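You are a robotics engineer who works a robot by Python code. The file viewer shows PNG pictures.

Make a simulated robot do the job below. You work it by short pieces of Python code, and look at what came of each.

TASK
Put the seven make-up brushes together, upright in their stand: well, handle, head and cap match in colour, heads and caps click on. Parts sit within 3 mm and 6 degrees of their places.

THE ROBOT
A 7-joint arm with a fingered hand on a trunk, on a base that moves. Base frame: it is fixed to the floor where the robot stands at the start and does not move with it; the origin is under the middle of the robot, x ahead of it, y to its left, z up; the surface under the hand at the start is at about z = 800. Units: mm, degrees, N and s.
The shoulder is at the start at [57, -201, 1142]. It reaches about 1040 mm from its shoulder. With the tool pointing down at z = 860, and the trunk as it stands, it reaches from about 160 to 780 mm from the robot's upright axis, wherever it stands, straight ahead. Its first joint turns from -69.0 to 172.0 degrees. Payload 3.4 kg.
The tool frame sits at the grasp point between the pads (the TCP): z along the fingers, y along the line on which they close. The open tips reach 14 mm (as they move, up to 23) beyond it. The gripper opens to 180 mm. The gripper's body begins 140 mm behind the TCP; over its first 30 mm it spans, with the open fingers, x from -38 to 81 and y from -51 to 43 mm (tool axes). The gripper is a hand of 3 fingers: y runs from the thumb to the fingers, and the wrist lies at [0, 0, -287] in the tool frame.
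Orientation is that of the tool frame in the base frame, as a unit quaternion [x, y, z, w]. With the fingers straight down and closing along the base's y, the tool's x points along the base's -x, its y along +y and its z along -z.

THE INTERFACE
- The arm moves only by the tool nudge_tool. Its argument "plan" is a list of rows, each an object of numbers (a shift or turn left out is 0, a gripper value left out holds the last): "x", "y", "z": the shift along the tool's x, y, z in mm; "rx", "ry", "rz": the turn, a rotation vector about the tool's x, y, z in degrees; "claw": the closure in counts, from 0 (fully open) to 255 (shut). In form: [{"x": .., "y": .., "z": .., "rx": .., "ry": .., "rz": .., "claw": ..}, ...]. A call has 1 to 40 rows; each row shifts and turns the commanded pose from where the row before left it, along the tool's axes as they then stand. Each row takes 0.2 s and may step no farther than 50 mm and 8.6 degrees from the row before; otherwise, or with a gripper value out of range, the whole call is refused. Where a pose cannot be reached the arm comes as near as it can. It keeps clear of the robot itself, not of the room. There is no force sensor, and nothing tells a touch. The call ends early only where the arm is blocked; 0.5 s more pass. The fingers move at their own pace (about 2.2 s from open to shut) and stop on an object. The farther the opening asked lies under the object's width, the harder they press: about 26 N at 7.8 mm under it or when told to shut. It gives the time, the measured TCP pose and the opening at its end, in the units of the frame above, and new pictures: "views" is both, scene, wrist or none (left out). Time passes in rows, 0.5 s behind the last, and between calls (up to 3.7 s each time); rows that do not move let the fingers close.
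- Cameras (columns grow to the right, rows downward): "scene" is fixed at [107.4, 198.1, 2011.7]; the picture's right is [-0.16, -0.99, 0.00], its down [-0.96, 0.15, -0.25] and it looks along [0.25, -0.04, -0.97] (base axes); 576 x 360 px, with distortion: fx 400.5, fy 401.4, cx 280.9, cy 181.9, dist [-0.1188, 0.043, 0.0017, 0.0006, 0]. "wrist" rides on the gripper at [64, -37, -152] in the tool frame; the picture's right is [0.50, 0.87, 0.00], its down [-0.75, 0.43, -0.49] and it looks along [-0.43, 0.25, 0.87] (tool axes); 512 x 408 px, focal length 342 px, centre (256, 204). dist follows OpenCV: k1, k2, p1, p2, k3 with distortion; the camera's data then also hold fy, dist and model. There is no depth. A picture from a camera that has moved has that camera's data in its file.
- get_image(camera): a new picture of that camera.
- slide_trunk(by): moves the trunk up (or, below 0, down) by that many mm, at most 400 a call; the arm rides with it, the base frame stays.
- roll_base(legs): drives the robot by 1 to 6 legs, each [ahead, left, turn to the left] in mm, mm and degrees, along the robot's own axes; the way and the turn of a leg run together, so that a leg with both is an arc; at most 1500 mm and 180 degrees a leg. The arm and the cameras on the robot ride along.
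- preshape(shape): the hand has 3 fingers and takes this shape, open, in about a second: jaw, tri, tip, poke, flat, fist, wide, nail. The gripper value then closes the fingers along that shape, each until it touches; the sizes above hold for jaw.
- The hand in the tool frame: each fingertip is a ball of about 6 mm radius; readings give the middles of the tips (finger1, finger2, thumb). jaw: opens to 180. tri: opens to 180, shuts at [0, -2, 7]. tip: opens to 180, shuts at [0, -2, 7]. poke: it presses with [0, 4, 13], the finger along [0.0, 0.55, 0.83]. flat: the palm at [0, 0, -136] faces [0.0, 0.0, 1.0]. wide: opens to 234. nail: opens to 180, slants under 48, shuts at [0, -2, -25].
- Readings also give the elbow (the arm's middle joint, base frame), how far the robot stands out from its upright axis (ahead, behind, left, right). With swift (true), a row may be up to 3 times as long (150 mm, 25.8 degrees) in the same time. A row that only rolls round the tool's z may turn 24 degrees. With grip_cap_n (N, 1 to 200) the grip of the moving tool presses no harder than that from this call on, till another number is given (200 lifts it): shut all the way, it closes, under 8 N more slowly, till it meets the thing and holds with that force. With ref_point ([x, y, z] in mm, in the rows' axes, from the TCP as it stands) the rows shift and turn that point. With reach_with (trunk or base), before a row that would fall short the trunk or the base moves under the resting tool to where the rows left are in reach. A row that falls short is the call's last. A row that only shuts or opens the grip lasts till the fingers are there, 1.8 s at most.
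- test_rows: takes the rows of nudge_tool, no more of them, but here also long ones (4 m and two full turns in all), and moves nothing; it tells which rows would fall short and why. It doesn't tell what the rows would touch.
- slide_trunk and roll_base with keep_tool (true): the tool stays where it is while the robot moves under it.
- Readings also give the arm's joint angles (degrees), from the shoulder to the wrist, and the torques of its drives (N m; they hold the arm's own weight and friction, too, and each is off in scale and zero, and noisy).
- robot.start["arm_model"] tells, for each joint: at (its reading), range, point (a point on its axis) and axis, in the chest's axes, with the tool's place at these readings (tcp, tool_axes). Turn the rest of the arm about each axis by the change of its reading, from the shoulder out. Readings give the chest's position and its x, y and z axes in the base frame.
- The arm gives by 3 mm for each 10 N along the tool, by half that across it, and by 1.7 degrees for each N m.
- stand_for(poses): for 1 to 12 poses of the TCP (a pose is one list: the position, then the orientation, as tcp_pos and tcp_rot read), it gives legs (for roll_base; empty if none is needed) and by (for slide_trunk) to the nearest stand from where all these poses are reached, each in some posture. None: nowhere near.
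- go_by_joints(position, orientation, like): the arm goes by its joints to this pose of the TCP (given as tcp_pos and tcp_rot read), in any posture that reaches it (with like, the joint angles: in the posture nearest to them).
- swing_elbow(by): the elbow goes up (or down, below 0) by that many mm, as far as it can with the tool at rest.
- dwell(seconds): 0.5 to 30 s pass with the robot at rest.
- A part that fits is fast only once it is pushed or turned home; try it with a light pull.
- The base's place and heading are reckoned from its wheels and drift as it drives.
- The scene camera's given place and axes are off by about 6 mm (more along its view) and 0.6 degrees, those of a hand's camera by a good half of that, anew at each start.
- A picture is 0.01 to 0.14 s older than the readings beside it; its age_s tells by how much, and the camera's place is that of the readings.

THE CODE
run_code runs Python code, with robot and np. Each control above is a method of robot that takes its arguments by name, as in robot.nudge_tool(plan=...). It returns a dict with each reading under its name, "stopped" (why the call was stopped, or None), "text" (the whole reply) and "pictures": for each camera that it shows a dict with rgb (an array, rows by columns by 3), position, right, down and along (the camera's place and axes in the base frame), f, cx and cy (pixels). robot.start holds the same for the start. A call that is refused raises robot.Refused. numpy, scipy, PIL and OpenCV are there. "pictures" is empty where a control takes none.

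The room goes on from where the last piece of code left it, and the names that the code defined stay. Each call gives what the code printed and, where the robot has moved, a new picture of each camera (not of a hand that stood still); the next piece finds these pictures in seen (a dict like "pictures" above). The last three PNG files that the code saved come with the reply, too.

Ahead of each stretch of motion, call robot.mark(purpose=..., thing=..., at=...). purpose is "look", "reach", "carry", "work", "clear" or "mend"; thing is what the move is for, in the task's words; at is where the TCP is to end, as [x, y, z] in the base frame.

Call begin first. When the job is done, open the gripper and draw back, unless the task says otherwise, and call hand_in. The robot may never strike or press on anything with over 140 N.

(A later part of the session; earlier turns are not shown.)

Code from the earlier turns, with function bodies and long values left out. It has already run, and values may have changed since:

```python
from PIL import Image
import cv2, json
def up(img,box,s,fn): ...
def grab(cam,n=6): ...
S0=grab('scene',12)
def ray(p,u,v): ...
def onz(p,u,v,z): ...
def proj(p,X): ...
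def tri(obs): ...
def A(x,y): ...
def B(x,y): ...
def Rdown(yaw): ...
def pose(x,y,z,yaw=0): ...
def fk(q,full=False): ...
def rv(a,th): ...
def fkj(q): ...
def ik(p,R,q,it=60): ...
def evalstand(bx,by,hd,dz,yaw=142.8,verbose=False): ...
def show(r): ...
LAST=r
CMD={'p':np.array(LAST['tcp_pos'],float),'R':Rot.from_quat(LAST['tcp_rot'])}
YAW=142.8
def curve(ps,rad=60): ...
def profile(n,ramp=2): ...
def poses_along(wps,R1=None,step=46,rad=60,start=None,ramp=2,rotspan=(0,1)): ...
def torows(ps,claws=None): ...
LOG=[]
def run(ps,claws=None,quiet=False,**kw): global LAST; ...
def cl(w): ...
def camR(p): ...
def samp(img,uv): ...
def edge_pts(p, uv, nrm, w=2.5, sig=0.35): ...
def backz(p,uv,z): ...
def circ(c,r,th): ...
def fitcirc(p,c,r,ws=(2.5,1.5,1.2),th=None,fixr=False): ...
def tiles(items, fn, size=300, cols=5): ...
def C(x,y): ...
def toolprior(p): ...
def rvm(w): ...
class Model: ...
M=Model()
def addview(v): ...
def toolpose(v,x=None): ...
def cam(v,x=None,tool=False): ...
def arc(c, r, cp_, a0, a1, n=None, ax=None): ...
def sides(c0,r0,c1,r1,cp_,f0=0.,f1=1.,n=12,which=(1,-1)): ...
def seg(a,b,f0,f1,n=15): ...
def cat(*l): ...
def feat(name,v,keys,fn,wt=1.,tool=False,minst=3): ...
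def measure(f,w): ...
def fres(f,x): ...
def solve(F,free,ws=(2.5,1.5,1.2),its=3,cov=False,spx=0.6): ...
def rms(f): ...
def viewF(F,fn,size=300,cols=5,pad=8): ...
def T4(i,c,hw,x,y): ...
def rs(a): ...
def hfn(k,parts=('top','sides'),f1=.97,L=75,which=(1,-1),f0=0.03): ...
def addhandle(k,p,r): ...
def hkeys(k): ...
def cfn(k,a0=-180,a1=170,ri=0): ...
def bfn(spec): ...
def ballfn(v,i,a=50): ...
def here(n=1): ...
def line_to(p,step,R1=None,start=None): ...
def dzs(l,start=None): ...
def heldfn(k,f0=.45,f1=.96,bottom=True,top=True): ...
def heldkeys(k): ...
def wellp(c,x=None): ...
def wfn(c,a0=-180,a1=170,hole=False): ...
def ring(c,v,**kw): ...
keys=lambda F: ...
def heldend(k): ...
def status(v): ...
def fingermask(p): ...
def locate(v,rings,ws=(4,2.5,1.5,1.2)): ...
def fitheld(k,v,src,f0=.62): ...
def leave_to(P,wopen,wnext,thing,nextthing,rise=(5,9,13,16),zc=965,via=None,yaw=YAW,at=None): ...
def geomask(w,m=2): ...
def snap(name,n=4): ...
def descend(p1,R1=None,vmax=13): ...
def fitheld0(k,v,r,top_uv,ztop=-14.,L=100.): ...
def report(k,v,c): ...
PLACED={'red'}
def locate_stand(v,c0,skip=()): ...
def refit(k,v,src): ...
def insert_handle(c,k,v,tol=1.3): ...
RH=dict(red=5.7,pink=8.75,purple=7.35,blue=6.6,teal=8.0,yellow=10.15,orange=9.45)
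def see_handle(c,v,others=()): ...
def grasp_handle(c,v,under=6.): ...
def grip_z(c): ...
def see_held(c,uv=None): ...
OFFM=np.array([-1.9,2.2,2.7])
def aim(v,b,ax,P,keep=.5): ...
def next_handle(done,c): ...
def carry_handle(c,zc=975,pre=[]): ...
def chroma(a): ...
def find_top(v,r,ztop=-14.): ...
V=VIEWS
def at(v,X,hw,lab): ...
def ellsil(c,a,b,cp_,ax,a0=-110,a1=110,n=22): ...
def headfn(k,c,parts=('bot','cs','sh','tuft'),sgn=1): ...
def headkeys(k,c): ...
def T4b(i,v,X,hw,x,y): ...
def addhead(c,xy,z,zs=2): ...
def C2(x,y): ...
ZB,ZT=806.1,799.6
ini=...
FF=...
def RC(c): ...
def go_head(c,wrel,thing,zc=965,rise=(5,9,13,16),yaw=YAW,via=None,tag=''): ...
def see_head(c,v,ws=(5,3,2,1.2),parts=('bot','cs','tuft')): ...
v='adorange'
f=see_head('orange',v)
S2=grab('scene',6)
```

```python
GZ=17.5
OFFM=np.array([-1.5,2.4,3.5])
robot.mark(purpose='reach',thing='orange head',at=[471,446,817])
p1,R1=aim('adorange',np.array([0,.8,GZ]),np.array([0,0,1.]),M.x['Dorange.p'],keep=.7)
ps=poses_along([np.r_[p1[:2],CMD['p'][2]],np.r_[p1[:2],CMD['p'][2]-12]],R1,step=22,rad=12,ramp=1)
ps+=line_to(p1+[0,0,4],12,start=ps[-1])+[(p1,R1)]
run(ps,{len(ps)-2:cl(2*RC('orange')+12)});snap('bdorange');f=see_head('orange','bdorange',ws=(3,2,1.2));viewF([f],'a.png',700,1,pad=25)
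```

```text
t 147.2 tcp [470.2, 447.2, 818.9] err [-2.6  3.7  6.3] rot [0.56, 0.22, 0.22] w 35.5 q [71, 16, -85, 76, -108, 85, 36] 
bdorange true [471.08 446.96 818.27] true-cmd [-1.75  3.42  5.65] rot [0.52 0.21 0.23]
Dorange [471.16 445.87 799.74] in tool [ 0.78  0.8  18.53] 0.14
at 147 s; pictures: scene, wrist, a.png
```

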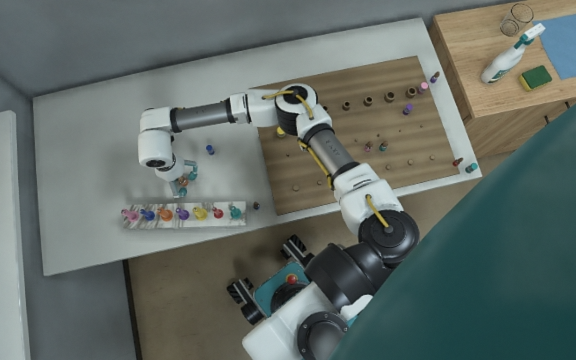

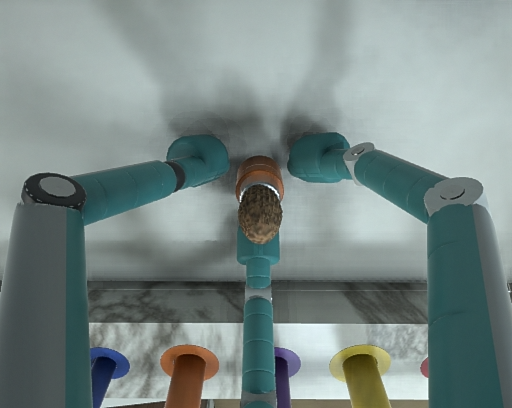

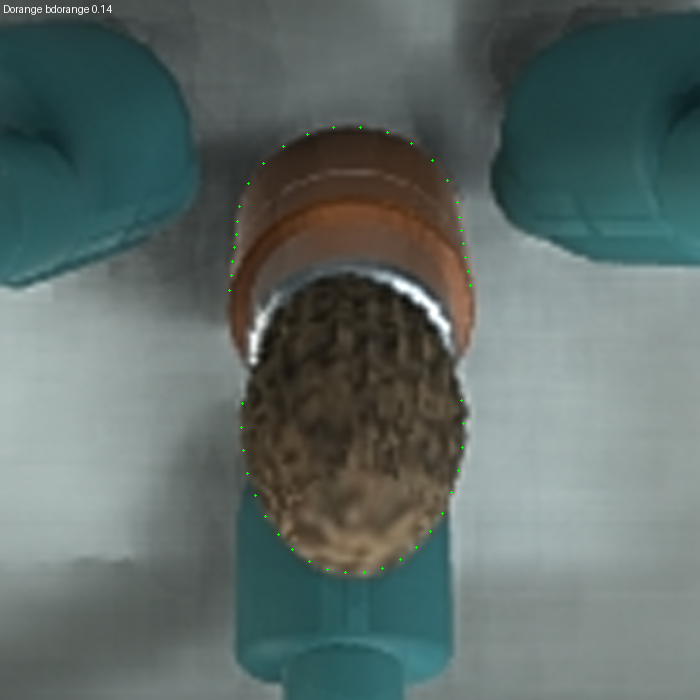

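```python
ZH=909.6
def held_head(c,v,src=None,z=None,ws=(3,2,1.5,1.2)):
    k='h'+v
    if src is None:
        t,R=toolpose('bd'+c);p=R.T@(M.x['D'+c+'.p']-t);a=[0,0]
        if z is not None: p[2]=z
    else: p=M.x[src+'.p'].copy();a=M.x[src+'.a']
    M.add(k+'.p',p,[3,3,.5]);M.add(k+'.a',a,5)
    f=feat(k,v,headkeys(k,c),headfn(k,c,('bot','sh','tuft'),-1),tool=True);f['nomask']=True
    solve([f],[k+'.p',k+'.a'],ws=ws);M.F.remove(f);print(k,'base',M.x[k+'.p'],'lean',M.x[k+'.a'],rms(f));return f
def held(k):
    ax=np.r_[M.x[k+'.a']/100,1];return M.x[k+'.p'].copy(),ax/np.linalg.norm(ax)
def close_head(c):
    run(here(),{0:cl(2*RC(c)-8)},grip_cap_n=200);snap('gd'+c);print(LAST['fingertips']);return held_head(c,'gd'+c)
def carry_head(c,zc=1005,pre=[],zh=ZH+36):
    b,ax=held('hgd'+c);tg=np.r_[wellp(c)[:2],zh+b[2]]-OFFM
    via=pre+[np.r_[tg[0]+85,tg[1]-25,zc]] if np.linalg.norm(CMD['p'][:2]-tg[:2])>200 else pre
    ps=dzs([4,9]);z1=min(zc,900) if via else zc
    ps+=poses_along([np.r_[CMD['p'][:2],z1]]+via+[np.r_[tg[:2],zc],tg],Rdown(YAW),start=ps[-1],rad=[35 if via else 55]+[90]*len(via)+[30],rotspan=(.15,.9))
    t=robot.test_rows(plan=torows(ps))['text']
    if not t.startswith('every row'): print(t);raise RuntimeError('reach')
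    robot.mark(purpose='carry',thing=c+' head',at=np.r_[wellp(c)[:2],ZH+b[2]].round().tolist())
    run(ps);snap('cd'+c)
f=close_head('orange');viewF([f],'b.png',600,1,pad=20)
assert 19<LAST['gripper_width']<25 and np.abs(M.x['hgdorange.a']).max()<10
carry_head('orange',zc=985);f=held_head('orange','cdorange','hgdorange');viewF([f],'a.png',800,1,pad=45)
```

```text
t 148.6 tcp [470.5, 446.8, 818.6] err [-2.3  3.3  6. ] rot [0.56, 0.22, 0.22] w 22.7 q [71, 16, -85, 76, -108, 85, 36] 
[[12.1, 7.4, 5.2], [-11.1, 7.8, 6.3], [0.1, -15.2, 4.9]]
hgdorange base [-0.88  0.95 18.58] lean [-4.84  0.56] 0.57
t 151.2 tcp [367.5, 500.7, 966.8] err [-1.4  2.3  6.1] rot [0.25, 0.04, 0.11] w 23.2 q [81, 6, -79, 83, -101, 98, 52] 
hcdorange base [-1.98 -0.77 18.61] lean [-6.08 -2.95] 0.56
at 151 s; pictures: scene, wrist, b.png, a.png
```

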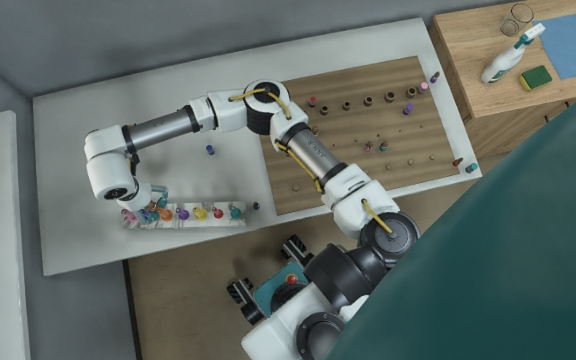

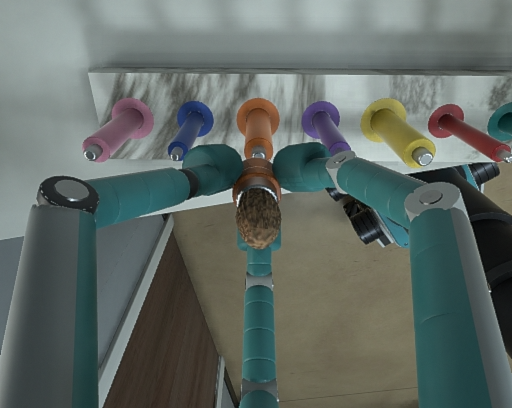

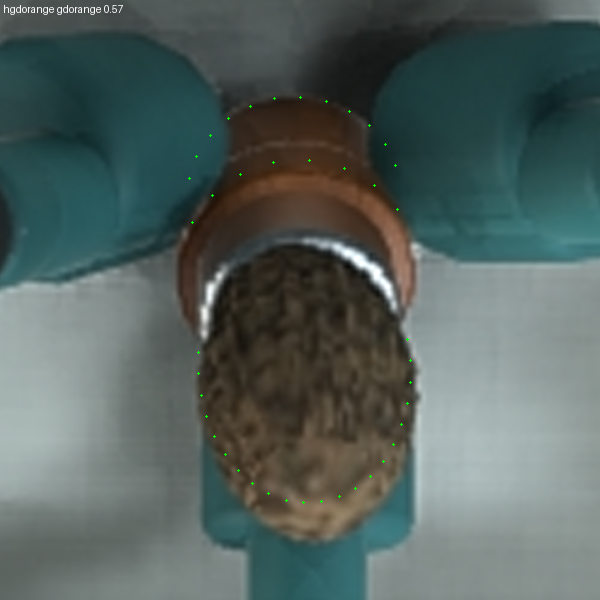

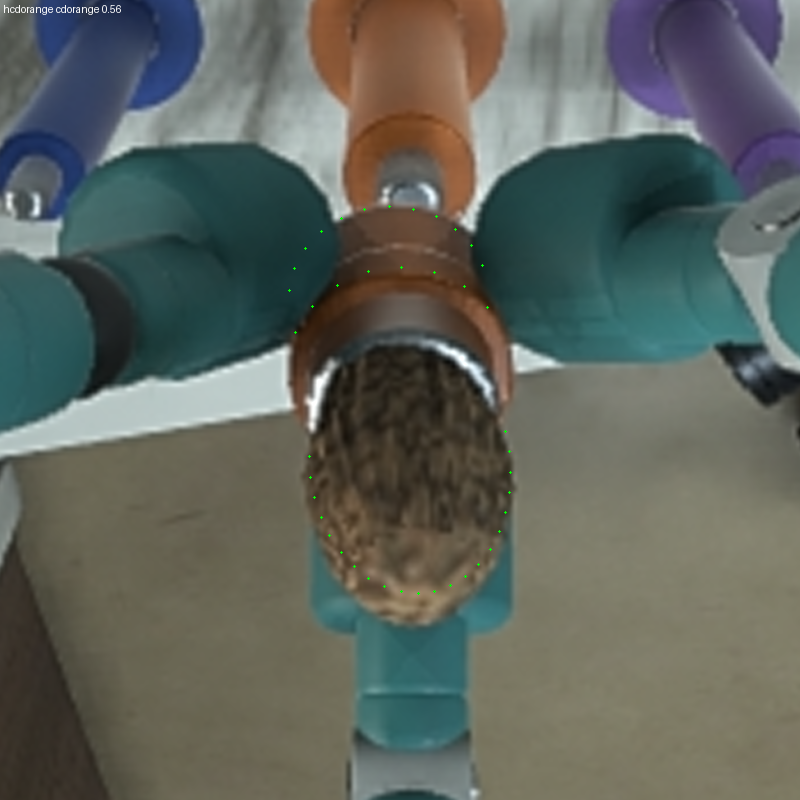

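```python
from scipy.optimize import minimize
def gradimgs(p,s=0.8):
    a=cv2.GaussianBlur(p['avg'],(0,0),s)
    return np.stack([cv2.Sobel(a[...,i],cv2.CV_32F,1,0) for i in range(3)],-1)/8,np.stack([cv2.Sobel(a[...,i],cv2.CV_32F,0,1) for i in range(3)],-1)/8
def hheadfn(k,c):
    def fn(x,cp_):
        p=x[k+'.p'];ax=-np.r_[x[k+'.a']/100,1];ax=ax/np.linalg.norm(ax);rc,rf,rt=x['R'+c];hc,hf,ht,b=x['hh'];s=x['hs']
        return cat(arc(p,rc,cp_,155,205,10,ax),arc(p+ax*s[0],rc,cp_,70,112,6,ax),arc(p+ax*s[0],rc,cp_,-112,-70,6,ax),arc(p+ax*s[1],rc,cp_,140,220,8,ax),ellsil(p+ax*ht,rt,b,cp_,ax,-90,90,26))
    return fn
M.add('hs',[18.5,18.5],1.)
# reference: the upright head just before closing
k='ref';t,R=toolpose('bdorange');M.add(k+'.p',R.T@(M.x['Dorange.p']-t),.1);zz=R.T@[0,0,-1.];M.add(k+'.a',100*zz[:2]/zz[2],.1)
f0=feat(k,'bdorange',[k+'.p',k+'.a','Rorange','hs','hh'],hheadfn(k,'orange'),tool=True);f0['nomask']=True;solve([f0],['hs','Rorange'],ws=(2,1.2));M.F.remove(f0);print(M.x['hs'],M.x['Rorange'],rms(f0))
def coarse(f,keys_,grid):
    c=cam(f['v'],tool=f['tool']);gx,gy=gradimgs(c);best=None;x0={k:M.x[k].copy() for k in keys_}
    for d in grid:
        x=dict(M.x)
        for k,dd in zip(keys_,d): x[k]=x0[k]+dd
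        X,T=f['fn'](x,c['position']);uv=proj(c,X);tg=proj(c,X+.05*T)-uv;tg/=np.linalg.norm(tg,axis=1)[:,None]
        i=np.clip(uv.round().astype(int),0,[511,407]);g=gx[i[:,1],i[:,0]]*tg[:,1:2]-gy[i[:,1],i[:,0]]*tg[:,:1]
        s=np.sqrt(np.linalg.norm(g,axis=1)).mean()+f.get('bonus',lambda *a:0)(x,c)
        if best is None or s>best[0]: best=(s,{k:x[k] for k in keys_})
    M.x.update(best[1]);return best[0]
ER=np.array([np.sqrt(.75),-.5]);EL=np.array([.5,np.sqrt(.75)])
def held_head(c,v,src=None,ws=(2,1.5,1.2),search=True,zs=.8):
    k='h'+v
    if src is None:
        t,R=toolpose('bd'+c);p=R.T@(M.x['D'+c+'.p']-t);p[2]-=.7;a=[0,0]
    else: p=M.x[src+'.p'].copy();a=M.x[src+'.a']
    M.add(k+'.p',p,[3,3,zs]);M.add(k+'.a',a,8)
    f=feat(k,v,[k+'.p',k+'.a'],hheadfn(k,c),tool=True);f['nomask']=True
    cm=cam(v,tool=True);ch=chroma(cv2.GaussianBlur(cm['avg'],(0,0),1.));brown=np.clip((ch[...,0]-ch[...,1])/.05,-1,1)
    def bonus(x,cm):
        p=x[k+'.p'];ax=-np.r_[x[k+'.a']/100,1];ax/=np.linalg.norm(ax);o=[]
        for d in(-.9,.9):
            i=proj(cm,ellsil(p+ax*x['hh'][2],x['R'+c][2]+d,x['hh'][3]+d,cm['position'],ax,-60,60,12)[0]).round().astype(int);o.append(brown[i[:,1],i[:,0]].mean())
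        return 1.0*(o[0]-o[1])
    f['bonus']=bonus
    if search:
        g=[(np.r_[ER*a+EL*b,0],ER*e+EL*h) for a in np.arange(-3,3.1,.75) for b in np.arange(-3,3.1,.75) for e in np.arange(-10,10.1,2) for h in np.arange(-8,8.1,2)]
        coarse(f,[k+'.p',k+'.a'],g)
    sd=solve([f],[k+'.p',k+'.a'],ws=ws);M.F.remove(f);print(k,'base',M.x[k+'.p'],'lean',M.x[k+'.a'],rms(f),sd[k+'.p'],sd[k+'.a']);return f
f1=held_head('orange','gdorange');f2=held_head('orange','cdorange','hgdorange')
viewF([f0,f1,f2],'a.png',600,3,pad=12)
```

```text
[18.69 19.67] [11.96 10.25  9.76] 0.21
hgdorange base [-0.91 -0.22 17.15] lean [-2.8  -4.52] 0.25 [0.23 0.18 0.57] [0.54 0.6 ]
hcdorange base [-0.82 -0.88 16.76] lean [-2.29 -3.64] 0.29 [0.23 0.17 0.57] [0.56 0.55]
at 151 s; pictures: a.png
```

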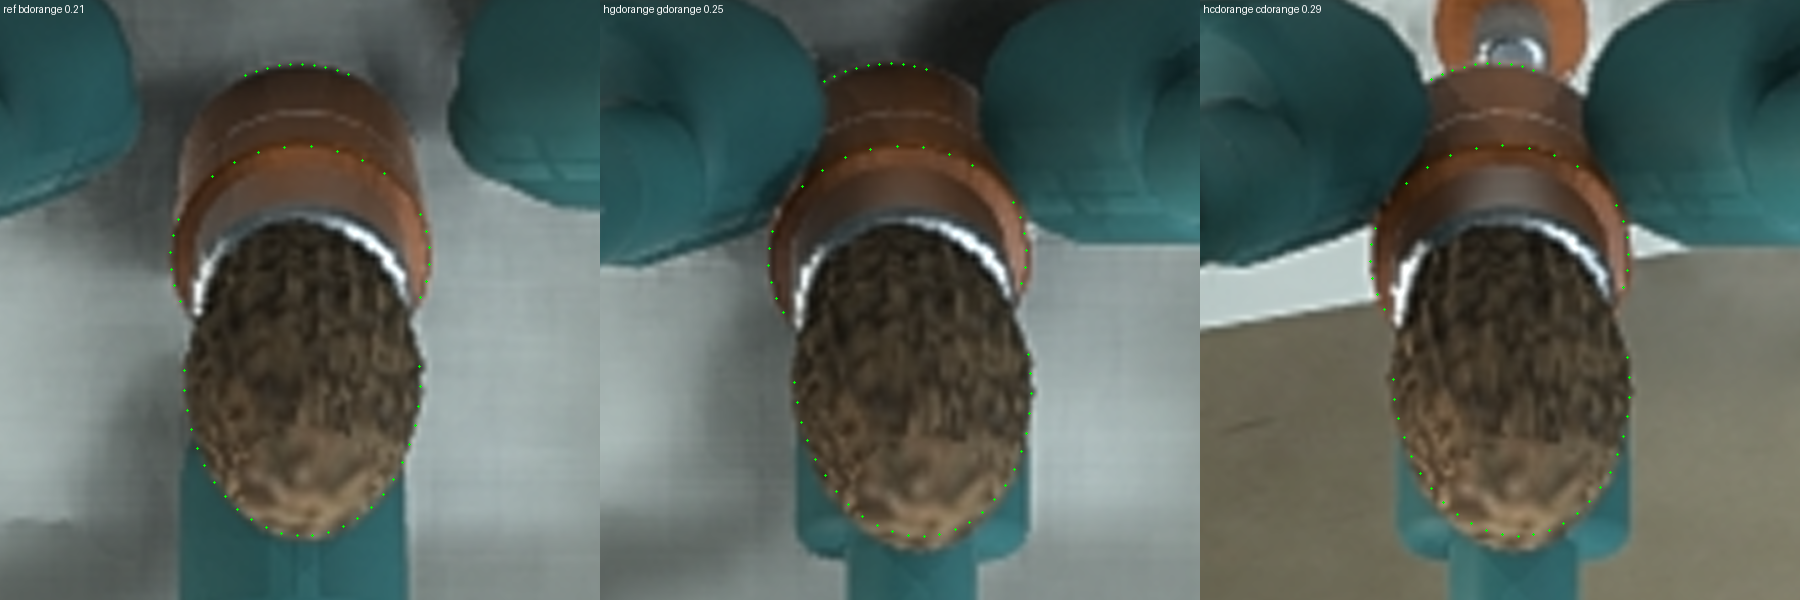

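```python
def chromaimg(v):
    p=V[v]
    if 'ci' not in p:
        a=p['avg'];p['ci']=np.stack([a.mean(2)*.45,(a[...,0]-a[...,1])*2.2,(a[...,0]+a[...,1]-2*a[...,2])*.6],-1).astype(np.float32)
    return p['ci']
_measure=measure
def measure(f,w):
    if f.get('ci'):
        p=V[f['v']];ci=chromaimg(f['v']);a=p['avg'];p['avg']=ci
        try: _measure(f,w)
        finally: p['avg']=a
    else: _measure(f,w)
_feat=feat
def feat(name,v,keys,fn,wt=1.,tool=False,minst=3,ci=None):
    f=_feat(name,v,keys,fn,wt,tool,minst);f['ci']=tool if ci is None else ci;return f
f0['ci']=True;M.add('hh',M.x['hh'],[.1,.1,1,.3]);solve([f0],['hs','Rorange','hh'],ws=(2,1.5,1.2));print(M.x['hs'],M.x['Rorange'],M.x['hh'],rms(f0))
f1=held_head('orange','gdorange');f2=held_head('orange','cdorange','hgdorange')
def see_pin(c,v,parts=('sides','near'),ws=(3,2,1.2)):
    k='S'+c;M.add(k+'.p',np.r_[wellp(c)[:2],ZH],[2,2,.3]);M.add(k+'.a',[0,0],1.);M.add(k+'.r',[RH[c]-.15,RH[c]],.15)
    def fn(x,cp_):
        t=x[k+'.p'];ax=np.r_[x[k+'.a']/100,1];r1,r0=x[k+'.r']
        return cat(arc(t,r1,cp_,85,275,16,ax),sides(t,r0,t-ax*70,r0,cp_,.03,.95,14))
    f=feat(k,v,hkeys(k),fn);solve([f],hkeys(k),ws=ws);M.F.remove(f);print(k,'top-well',M.x[k+'.p']-wellp(c),'lean',M.x[k+'.a'],rms(f));return f
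F=locate_stand('cdorange','orange');status('cdorange');f3=see_pin('orange','cdorange')
viewF([f0,f2,f3],'a.png',600,3,pad=12)
```

```text
[18.86 18.43] [11.97 10.25  9.71] [18.9  27.   38.37 19.36] 0.18
hgdorange base [-0.27 -0.11 16.43] lean [-0.48 -4.44] 0.22 [0.22 0.19 0.57] [0.57 0.52]
hcdorange base [-0.16 -0.95 15.79] lean [-0.26 -3.68] 0.23 [0.21 0.17 0.56] [0.57 0.5 ]
cdorange true [367.94 500.96 966.26] true-cmd [-0.92  2.54  5.58] rot [0.28 0.07 0.19]
Sorange top-well [ 0.5  -0.51 74.2 ] lean [-0.07 -0.03] 0.17
at 151 s; pictures: a.png
```

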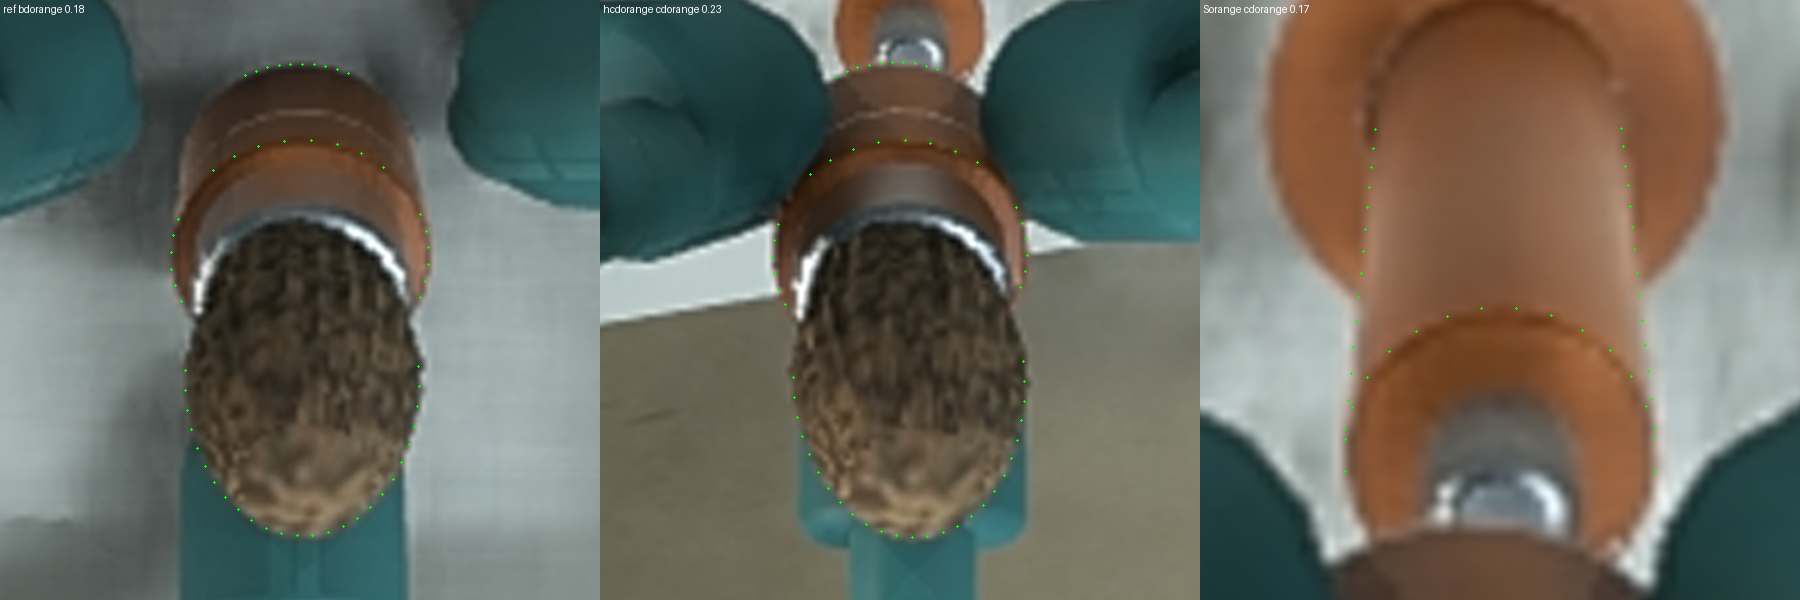

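```python
OFFM=np.array([-1.4,2.5,4.5])
def over_pin(c,v,k,gap=13.5):
    b,ax=held(k);P=np.r_[M.x['S'+c+'.p'][:2],ZH+gap];p1,R1=aim(v,b,ax,P,keep=.7);run(descend(p1,R1,vmax=8))
def check_pin(c,v,src):
    snap(v);locate_stand(v,c);f=held_head(c,v,src,search=False,zs=.5);b,ax=held('h'+v);t,R=toolpose(v)
    e=t+R@b-np.r_[M.x['S'+c+'.p'][:2],ZH];print('base-handle top',e,'tilt%',100*(R@ax)[:2],'true-cmd',t-CMD['p']);return e,f
over_pin('orange','cdorange','hcdorange');e,f=check_pin('orange','idorange0','hcdorange');viewF([f],'a.png',700,1,pad=40)
```

```text
t 152.6 tcp [367.4, 499.7, 938.9] err [-1.4  2.3  5.2] rot [0.61, 0.01, 0.22] w 23.8 q [80, 5, -81, 80, -102, 97, 50] 
hidorange0 base [-0.01 -1.85 15.7 ] lean [ 2.33 -3.25] 0.19 [0.18 0.15 0.41] [0.49 0.45]
base-handle top [ 1.13  0.52 13.72] tilt% [ 1.85 -1.35] true-cmd [-0.6   2.34  5.41]
at 153 s; pictures: scene, wrist, a.png
```

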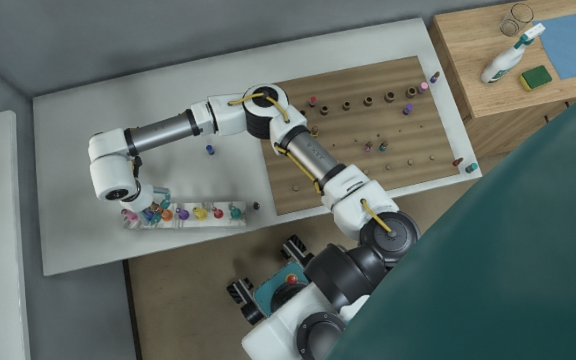

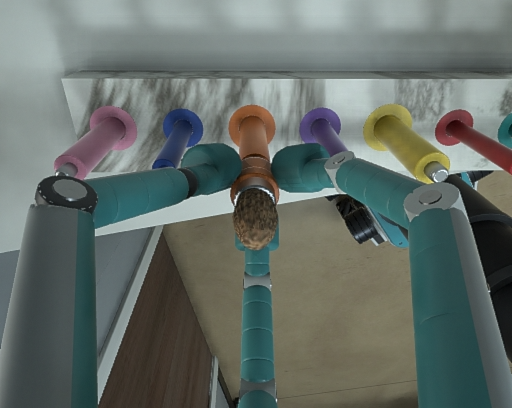

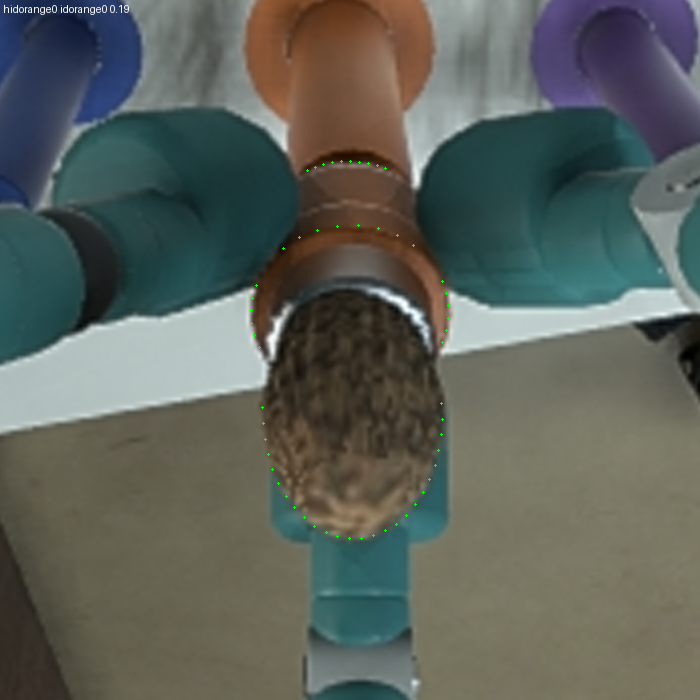

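```python
robot.mark(purpose='work',thing='orange head',at=[368,501,925])
s=(CMD['p']+np.r_[-.9*e[:2],-1],CMD['R'])
run([s]+dzs([-1.5,-2,-2.5,-3,-3,-1.7],s));e,f=check_pin('orange','idorange1','hidorange0');print(LAST['joint torques'],LOG[-2]['joint torques'],LAST['fingertips']);viewF([f],'a.png',700,1,pad=40)
```

```text
t 154.4 tcp [367.0, 499.0, 927.5] err [-0.8  2.1  8.5] rot [0.4, 0.08, 0.36] w 23.9 q [79, 5, -82, 80, -102, 96, 50] 
hidorange1 base [ 0.15 -2.27 15.59] lean [ 0.55 -0.44] 0.18 [0.19 0.17 0.42] [0.51 0.47]
base-handle top [-0.42  0.71  3.08] tilt% [-1.5  -2.97] true-cmd [-1.48  2.82  9.38]
[19.65, -1.17, 6.2, -0.47, 0.53, -0.03, -0.13] [23.13, -2.02, 9.7, 1.11, 1.14, -0.09, -0.01] [[11.7, 5.7, 4.5], [-11.3, 5.8, 5.1], [-0.5, -17.1, 5.8]]
at 154 s; pictures: scene, wrist, a.png
```

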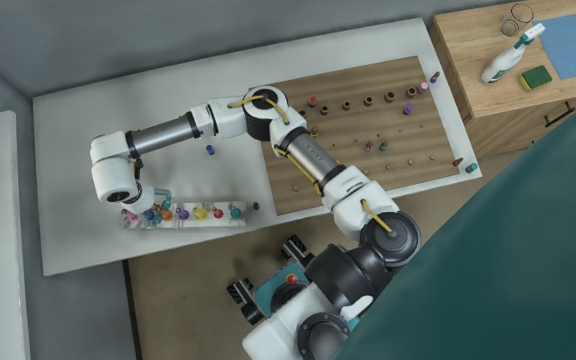

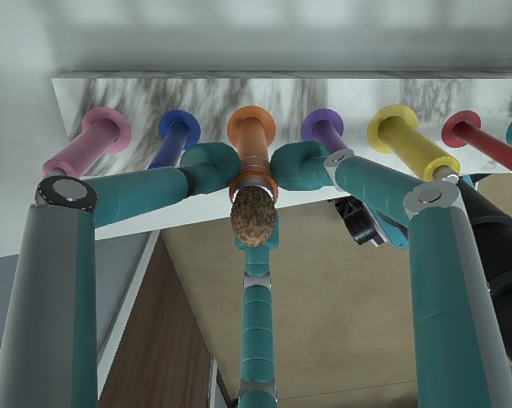

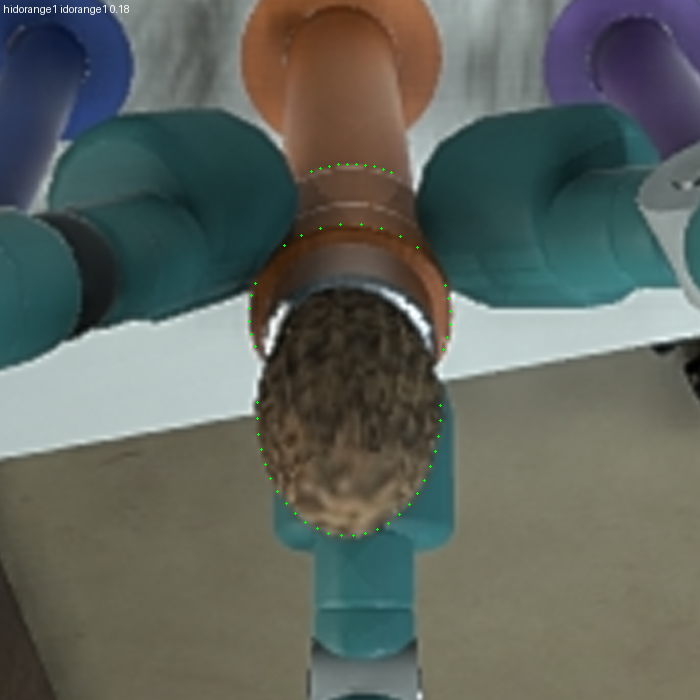

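```python
run(dzs([-2,-2,-2,0]));e,f=check_pin('orange','idorange2','hidorange1');print(LAST['joint torques'],LAST['fingertips']);viewF([f],'a.png',700,1,pad=40)
```

```text
t 155.3 tcp [366.2, 499.5, 924.6] err [-1.6  2.6 11.6] rot [0.4, 0.08, 0.36] w 24.0 q [78, 5, -82, 80, -103, 96, 50] 
hidorange2 base [ 0.15 -2.57 15.34] lean [ 0.1  -0.55] 0.18 [0.19 0.17 0.42] [0.51 0.46]
base-handle top [-0.03  0.83 -0.9 ] tilt% [-1.69 -2.49] true-cmd [-1.29  2.68 11.16]
[17.78, -0.99, 5.67, -0.69, 0.07, -0.1, -0.21] [[11.9, 6.1, 4.7], [-11.3, 5.8, 5.1], [-0.5, -17.1, 5.8]]
at 155 s; pictures: scene, wrist, a.png
```

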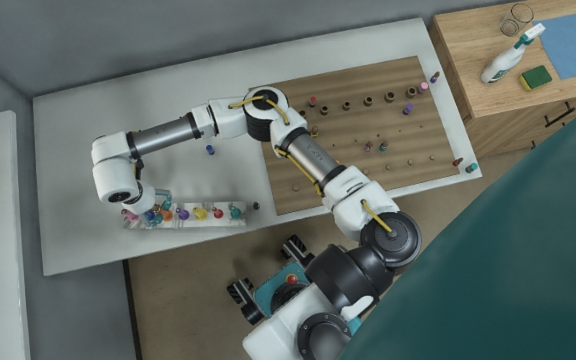

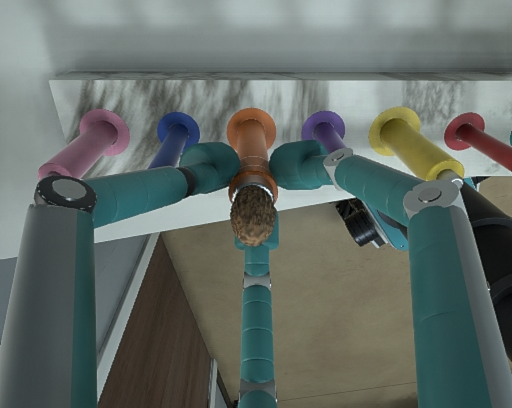

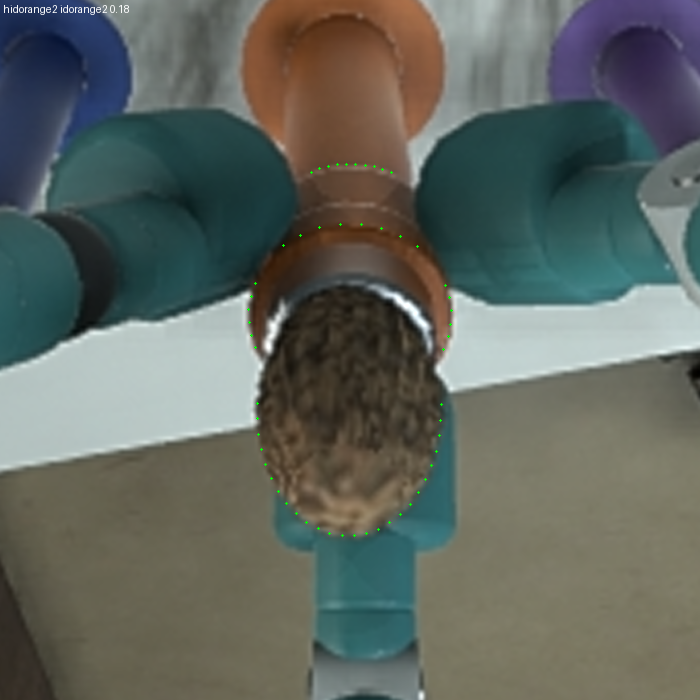

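```python
run(dzs([-2.5]));e,f=check_pin('orange','idorange3','hidorange2');print(LAST['joint torques'])
seat=CMD['p']+[0,0,8.3]
run(line_to(seat+[0,0,12],5));e,f=check_pin('orange','idorange4','hidorange3');print(LAST['joint torques'],LAST['fingertips']);viewF([f],'a.png',700,1,pad=40)
```

```text
t 155.7 tcp [366.3, 499.8, 924.3] err [-1.5  2.9 13.8] rot [0.4, 0.08, 0.22] w 24.0 q [78, 5, -82, 80, -103, 96, 50] 
hidorange3 base [ 0.27 -2.61 15.15] lean [ 0.69 -1.26] 0.15 [0.18 0.17 0.41] [0.51 0.47]
base-handle top [ 0.21  1.17 -1.19] tilt% [-0.75 -2.22] true-cmd [-1.18  3.04 13.18]
[16.21, -0.79, 3.75, -0.67, -0.06, -0.21, -0.1]
t 157.2 tcp [367.1, 499.7, 937.7] err [-0.7  2.8  6.9] rot [0.29, 0.12, 0.22] w 24.2 q [79, 5, -81, 80, -102, 97, 50] 
hidorange4 base [ 0.13 -3.08 15.21] lean [0.32 0.05] 0.21 [0.2  0.16 0.42] [0.53 0.46]
base-handle top [ 1.01  2.02 11.55] tilt% [-1.98 -3.34] true-cmd [-0.53  3.47  5.71]
[23.79, -1.6, 10.59, 0.55, 1.36, 0.24, -0.05] [[10.7, 4.7, 4.7], [-11.8, 4.4, 4.8], [-0.5, -17.1, 5.8]]
at 157 s; pictures: scene, wrist, a.png
```

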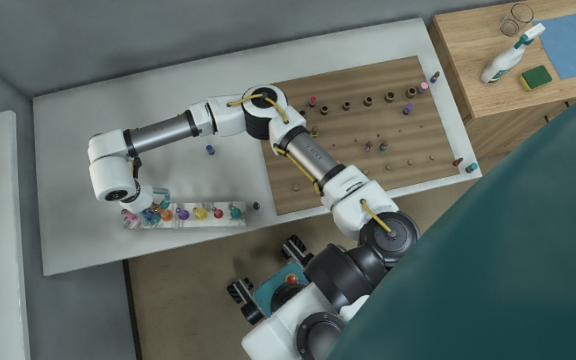

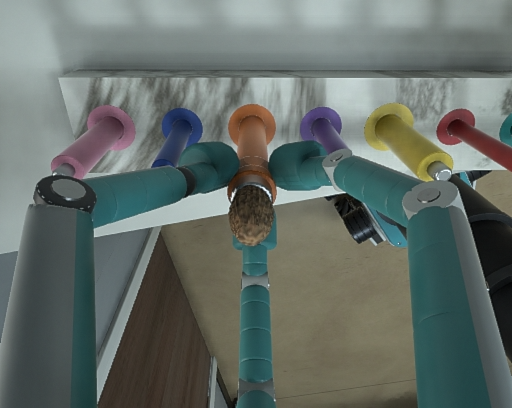

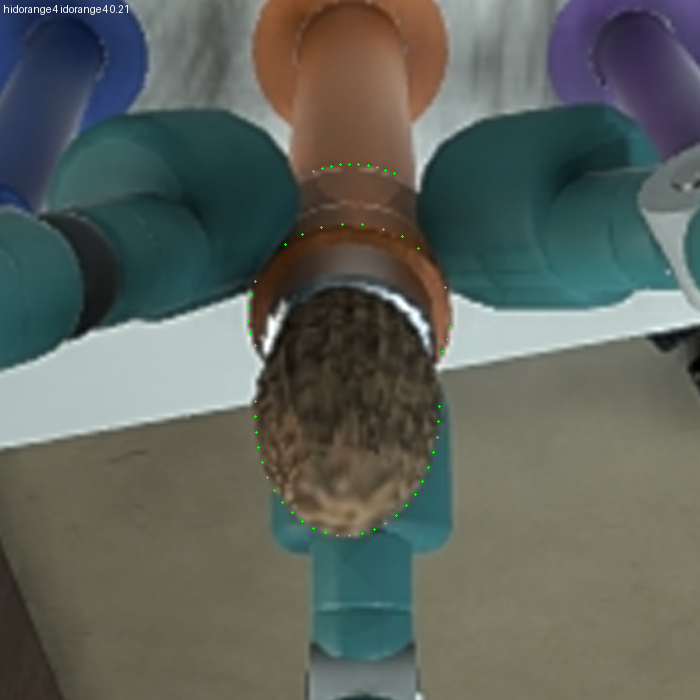

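```python
st=M.x['stand'];a=np.radians(st[2]);eA=np.array([np.cos(a),np.sin(a),0]);eP=np.array([np.sin(a),-np.cos(a),0])
for v,uv in(('v5',C(1104,222)),('v5',C(1068,480)),('v2',C(502,932)),('v2',C(521,1040))):
    X=onz(cam(v),*uv,st[4]);d=X-M.x['Dblue.p'];print(v,X,'along',d@eA,'perp',d@eP)
d=wellp('teal')-M.x['Dblue.p'];print(d@eA,d@eP)
```

```text
v5 [373.43 261.39 835.39] along 31.491255227141306 perp 10.92727877564386
v5 [305.66 268.72 835.39] along 30.28011147235533 perp -57.22601583484867
v2 [373.56 261.28 835.39] along 31.397705932968922 perp 11.076527925794517
v2 [303.5  270.15 835.39] along 31.429468272784987 perp -59.54250328742712
60.41103348453065 -25.047663824230906
at 157 s; pictures: none, as the robot has not moved
```

```python
def setdown(e,seat=-1.0):
    d=np.r_[-.8*e[:2],-(e[2]-seat)];f=np.array([.25,.6,.88,1.])
    return [(CMD['p']+d*a,CMD['R']) for a in f]
def go_next(kind,c,e,wrel,thing,zc=1005,yaw=YAW,via=None,seat=-1.0,rise=(5,9,12,13,13,13)):
    """set the brush down, let go, draw up and flow on to a hover over the next part"""
    k=('D' if kind=='head' else 'K')+c;p=M.x[k+'.p'];r=RC(c) if kind=='head' else M.x[k+'.r'][0]
    hover=p+[0,0,83 if kind=='head' else 30];grip=p+[0,0,18 if kind=='head' else -8]
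    ps0=setdown(e,seat) if e is not None else []
    if ps0: run(ps0,quiet=True)
    ps,ps2=leave_to(hover-OFFM,0,0,thing,'',zc=zc,rise=rise,yaw=yaw,via=via)
    run(ps,{0:cl(wrel)});snap('r'+thing.replace(' ',''))
    robot.mark(purpose='reach',thing=c+' '+kind,at=grip.round().tolist())
    run(ps2,{3:cl(2*r+20)});v='a'+k[0].lower()+c;snap(v);return v
v=go_next('head','blue',e,2*RC('orange')+14,'orange head',yaw=120);F=locate_stand(v,'blue');f=see_head('blue',v);viewF([f],'a.png',500,1,pad=25)
up(V['rorangehead']['rgb'],(0,60,512,260),3,'b.png')
```

```text
t 161.0 tcp [366.4, 497.2, 991.2] err [-0.6  1.9  8. ] rot [0.21, 0.26, 0.21] w 38.4 q [83, 5, -79, 81, -98, 101, 51] 
t 163.6 tcp [358.8, 228.7, 882.3] err [-1.2 -0.3  4.4] rot [0.23, 0.4, 0.25] w 38.4 q [74, 44, -89, 126, -106, 89, 81] 
adblue true [359.26 229.83 881.1 ] true-cmd [-0.79  0.81  3.23] rot [0.17 0.36 0.19]
Dblue [358.76 231.54 799.36] in tool [-1.27 -0.75 81.74] 0.13
at 164 s; pictures: scene, wrist, a.png, b.png
```

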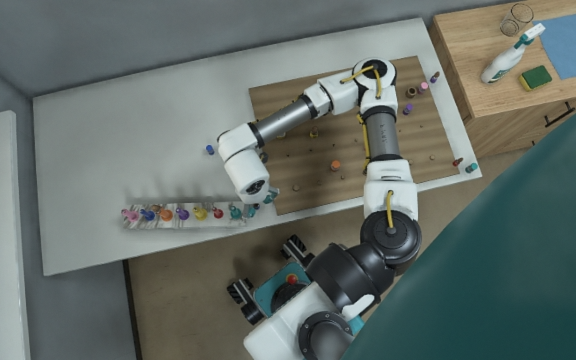

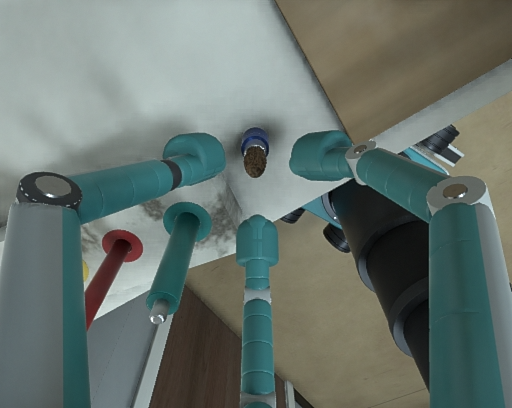

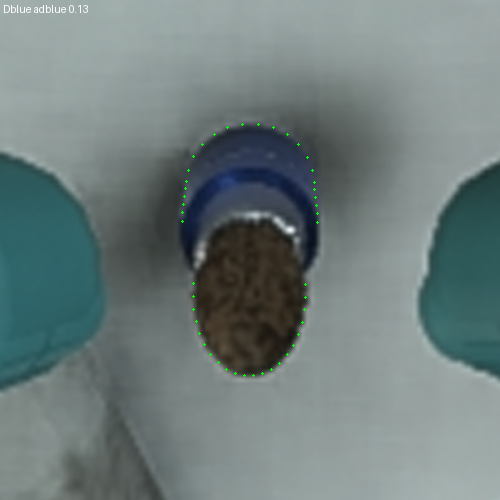

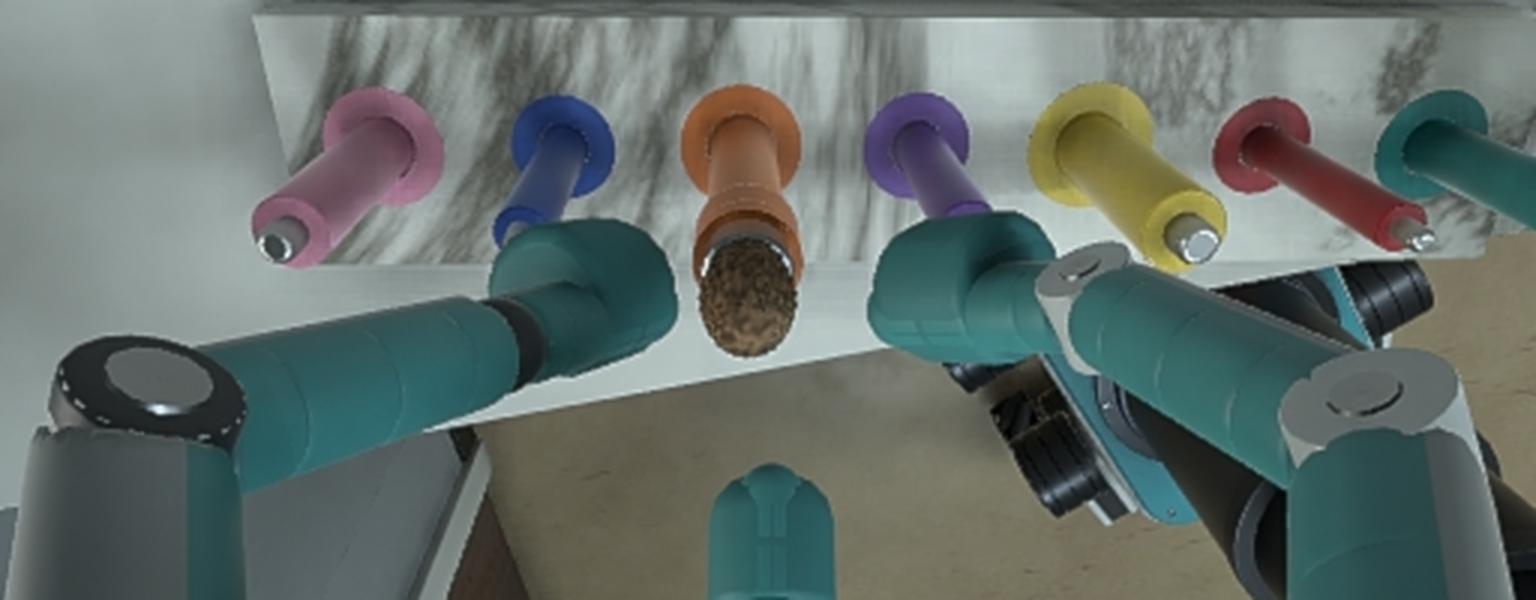

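```python
def down_head(c,v,vmax=12):
    p1,R1=aim(v,np.array([0,.3,18.5]),np.array([0,0,1.]),M.x['D'+c+'.p'],keep=.8)
    ps=descend(p1,R1,vmax);run(ps,{len(ps)-2:cl(2*RC(c)+12)});v='bd'+c;snap(v);f=see_head(c,v,ws=(3,2,1.2))
    t,R=toolpose(v);d=R.T@(M.x['D'+c+'.p']-t)-[0,.3,18.5];assert rms(f)<.45 and np.abs(d).max()<4.5
    return f,R@d
def close_head(c,d,under=6.3):
    ps=here();cw={0:cl(2*RC(c)-under)}
    if np.hypot(*d[:2])>1.1 or abs(d[2])>1.8:
        q=(CMD['p']+.85*d,CMD['R']);ps=[q,q,q];cw={2:cw[0]}
    else: d=d*0
    run(ps,cw,grip_cap_n=200);snap('gd'+c);print(LAST['fingertips'])
    t,R=toolpose('bd'+c);M.add('tmp.p',R.T@(M.x['D'+c+'.p']-t-.85*d)-[0,0,1.2]);M.add('tmp.a',[0,0])
    f=held_head(c,'gd'+c,'tmp');assert 2*RC(c)-5<LAST['gripper_width']<2*RC(c)+2;return f
def carry_head(c,zc=1003,z1=900,pre=[],side=True):
    b,ax=held('hgd'+c);tg=np.r_[wellp(c)[:2],ZH+36+b[2]]-OFFM
    via=pre+([np.r_[tg[0]+85,tg[1]-25,zc]] if side else [])
    ps=dzs([4,9])
    if z1>950: ps+=dzs([14,18],ps[-1])
    ps+=poses_along([np.r_[CMD['p'][:2],z1]]+via+[np.r_[tg[:2],zc],tg],Rdown(YAW),start=ps[-1],rad=[40]+[90]*len(via)+[26],rotspan=(.25,.9))
    t=robot.test_rows(plan=torows(ps))['text']
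    if not t.startswith('every row'): print(t);raise RuntimeError('reach')
    robot.mark(purpose='carry',thing=c+' head',at=np.r_[wellp(c)[:2],ZH+b[2]].round().tolist())
    run(ps);v='cd'+c;snap(v);locate_stand(v,c);status(v);return held_head(c,v,'hgd'+c),see_pin(c,v)
f0,d=down_head('blue','adblue');f1=close_head('blue',d)
f2,f3=carry_head('blue',zc=1005,z1=1005,side=False);viewF([f0,f1,f2,f3],'a.png',420,4,pad=12)
```

```text
t 165.5 tcp [358.3, 232.0, 818.9] err [-1.6  1.5  4.5] rot [0.36, 0.24, 0.16] w 31.3 q [69, 43, -92, 122, -114, 85, 80] 
bdblue true [359.04 232.51 818.66] true-cmd [-0.89  1.98  4.28] rot [0.33 0.27 0.16]
Dblue [361.22 232.04 799.7 ] in tool [ 1.54 -1.59 18.97] 0.21
t 167.4 tcp [361.3, 232.4, 817.9] err [-0.7  2.2  3.9] rot [0.36, 0.24, 0.16] w 16.8 q [68, 43, -92, 122, -114, 84, 80] 
[[10.2, 6.7, 7.0], [-10.6, 5.8, 5.9], [-0.6, -10.7, 6.1]]
hgdblue base [ 0.46  1.82 16.72] lean [-1.42 -2.43] 0.2 [0.26 0.21 0.65] [0.56 0.47]
t 171.4 tcp [373.3, 549.3, 963.6] err [-2.  -0.6  5.8] rot [0.11, 0.33, 0.0] w 16.6 q [86, -1, -85, 71, -97, 93, 47] 
cdblue true [374.34 551.14 963.19] true-cmd [-0.93  1.27  5.37] rot [ 0.17  0.27 -0.01]
hcdblue base [ 0.72  1.38 16.38] lean [-0.99 -2.45] 0.18 [0.25 0.19 0.64] [0.51 0.45]
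Sblue top-well [ 0.26 -0.59 74.21] lean [-0.13 -0.18] 0.14
at 171 s; pictures: scene, wrist, a.png
```

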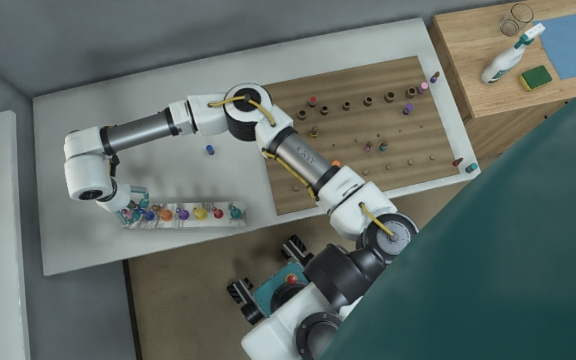

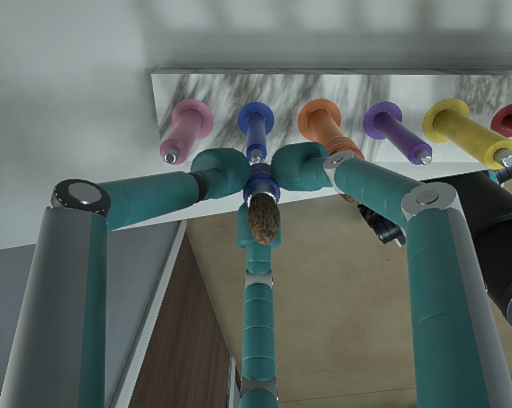

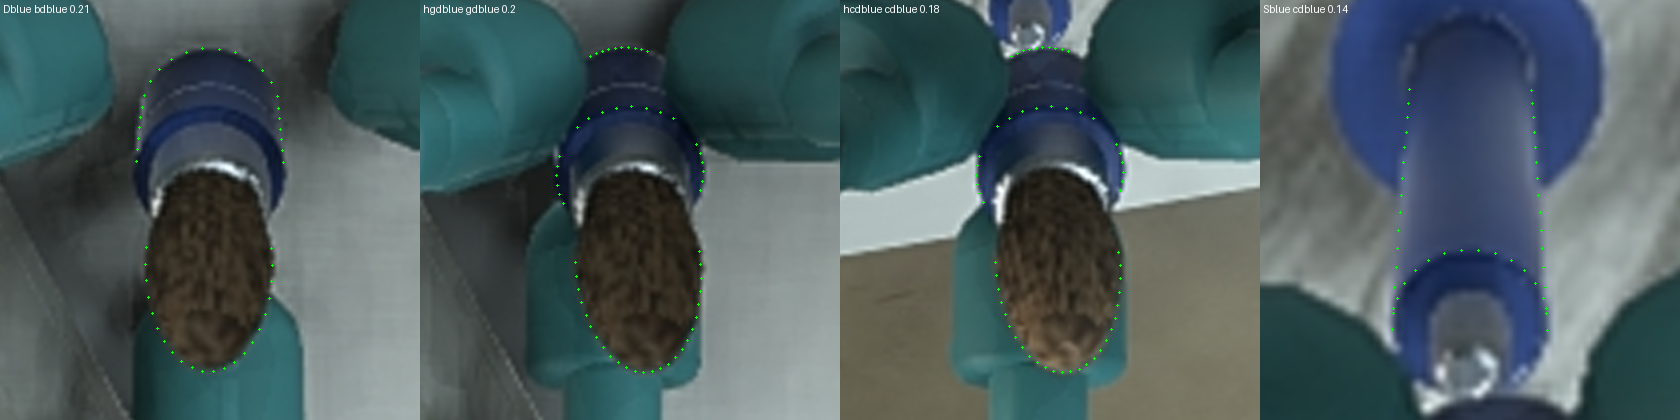

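```python
v='bdblue';F=[ring('teal',v,a0=60,a1=300)];solve(F,['V'+v],ws=(4,3,1.5));print(M.x['V'+v],rms(F[0]));see_head('blue',v,ws=(3,2,1.2))
up(V[v]['rgb'],(0,0,512,408),2,'a.png')
```

```text
[ 0.04  0.39  0.29 -0.    0.   -0.  ] 0.12
bdblue true [359.08 232.9  818.96] true-cmd [-0.85  2.36  4.57] rot [0.33 0.27 0.16]
Dblue [361.24 232.6  799.69] in tool [ 1.38 -1.67 19.27] 0.19
at 171 s; pictures: a.png
```

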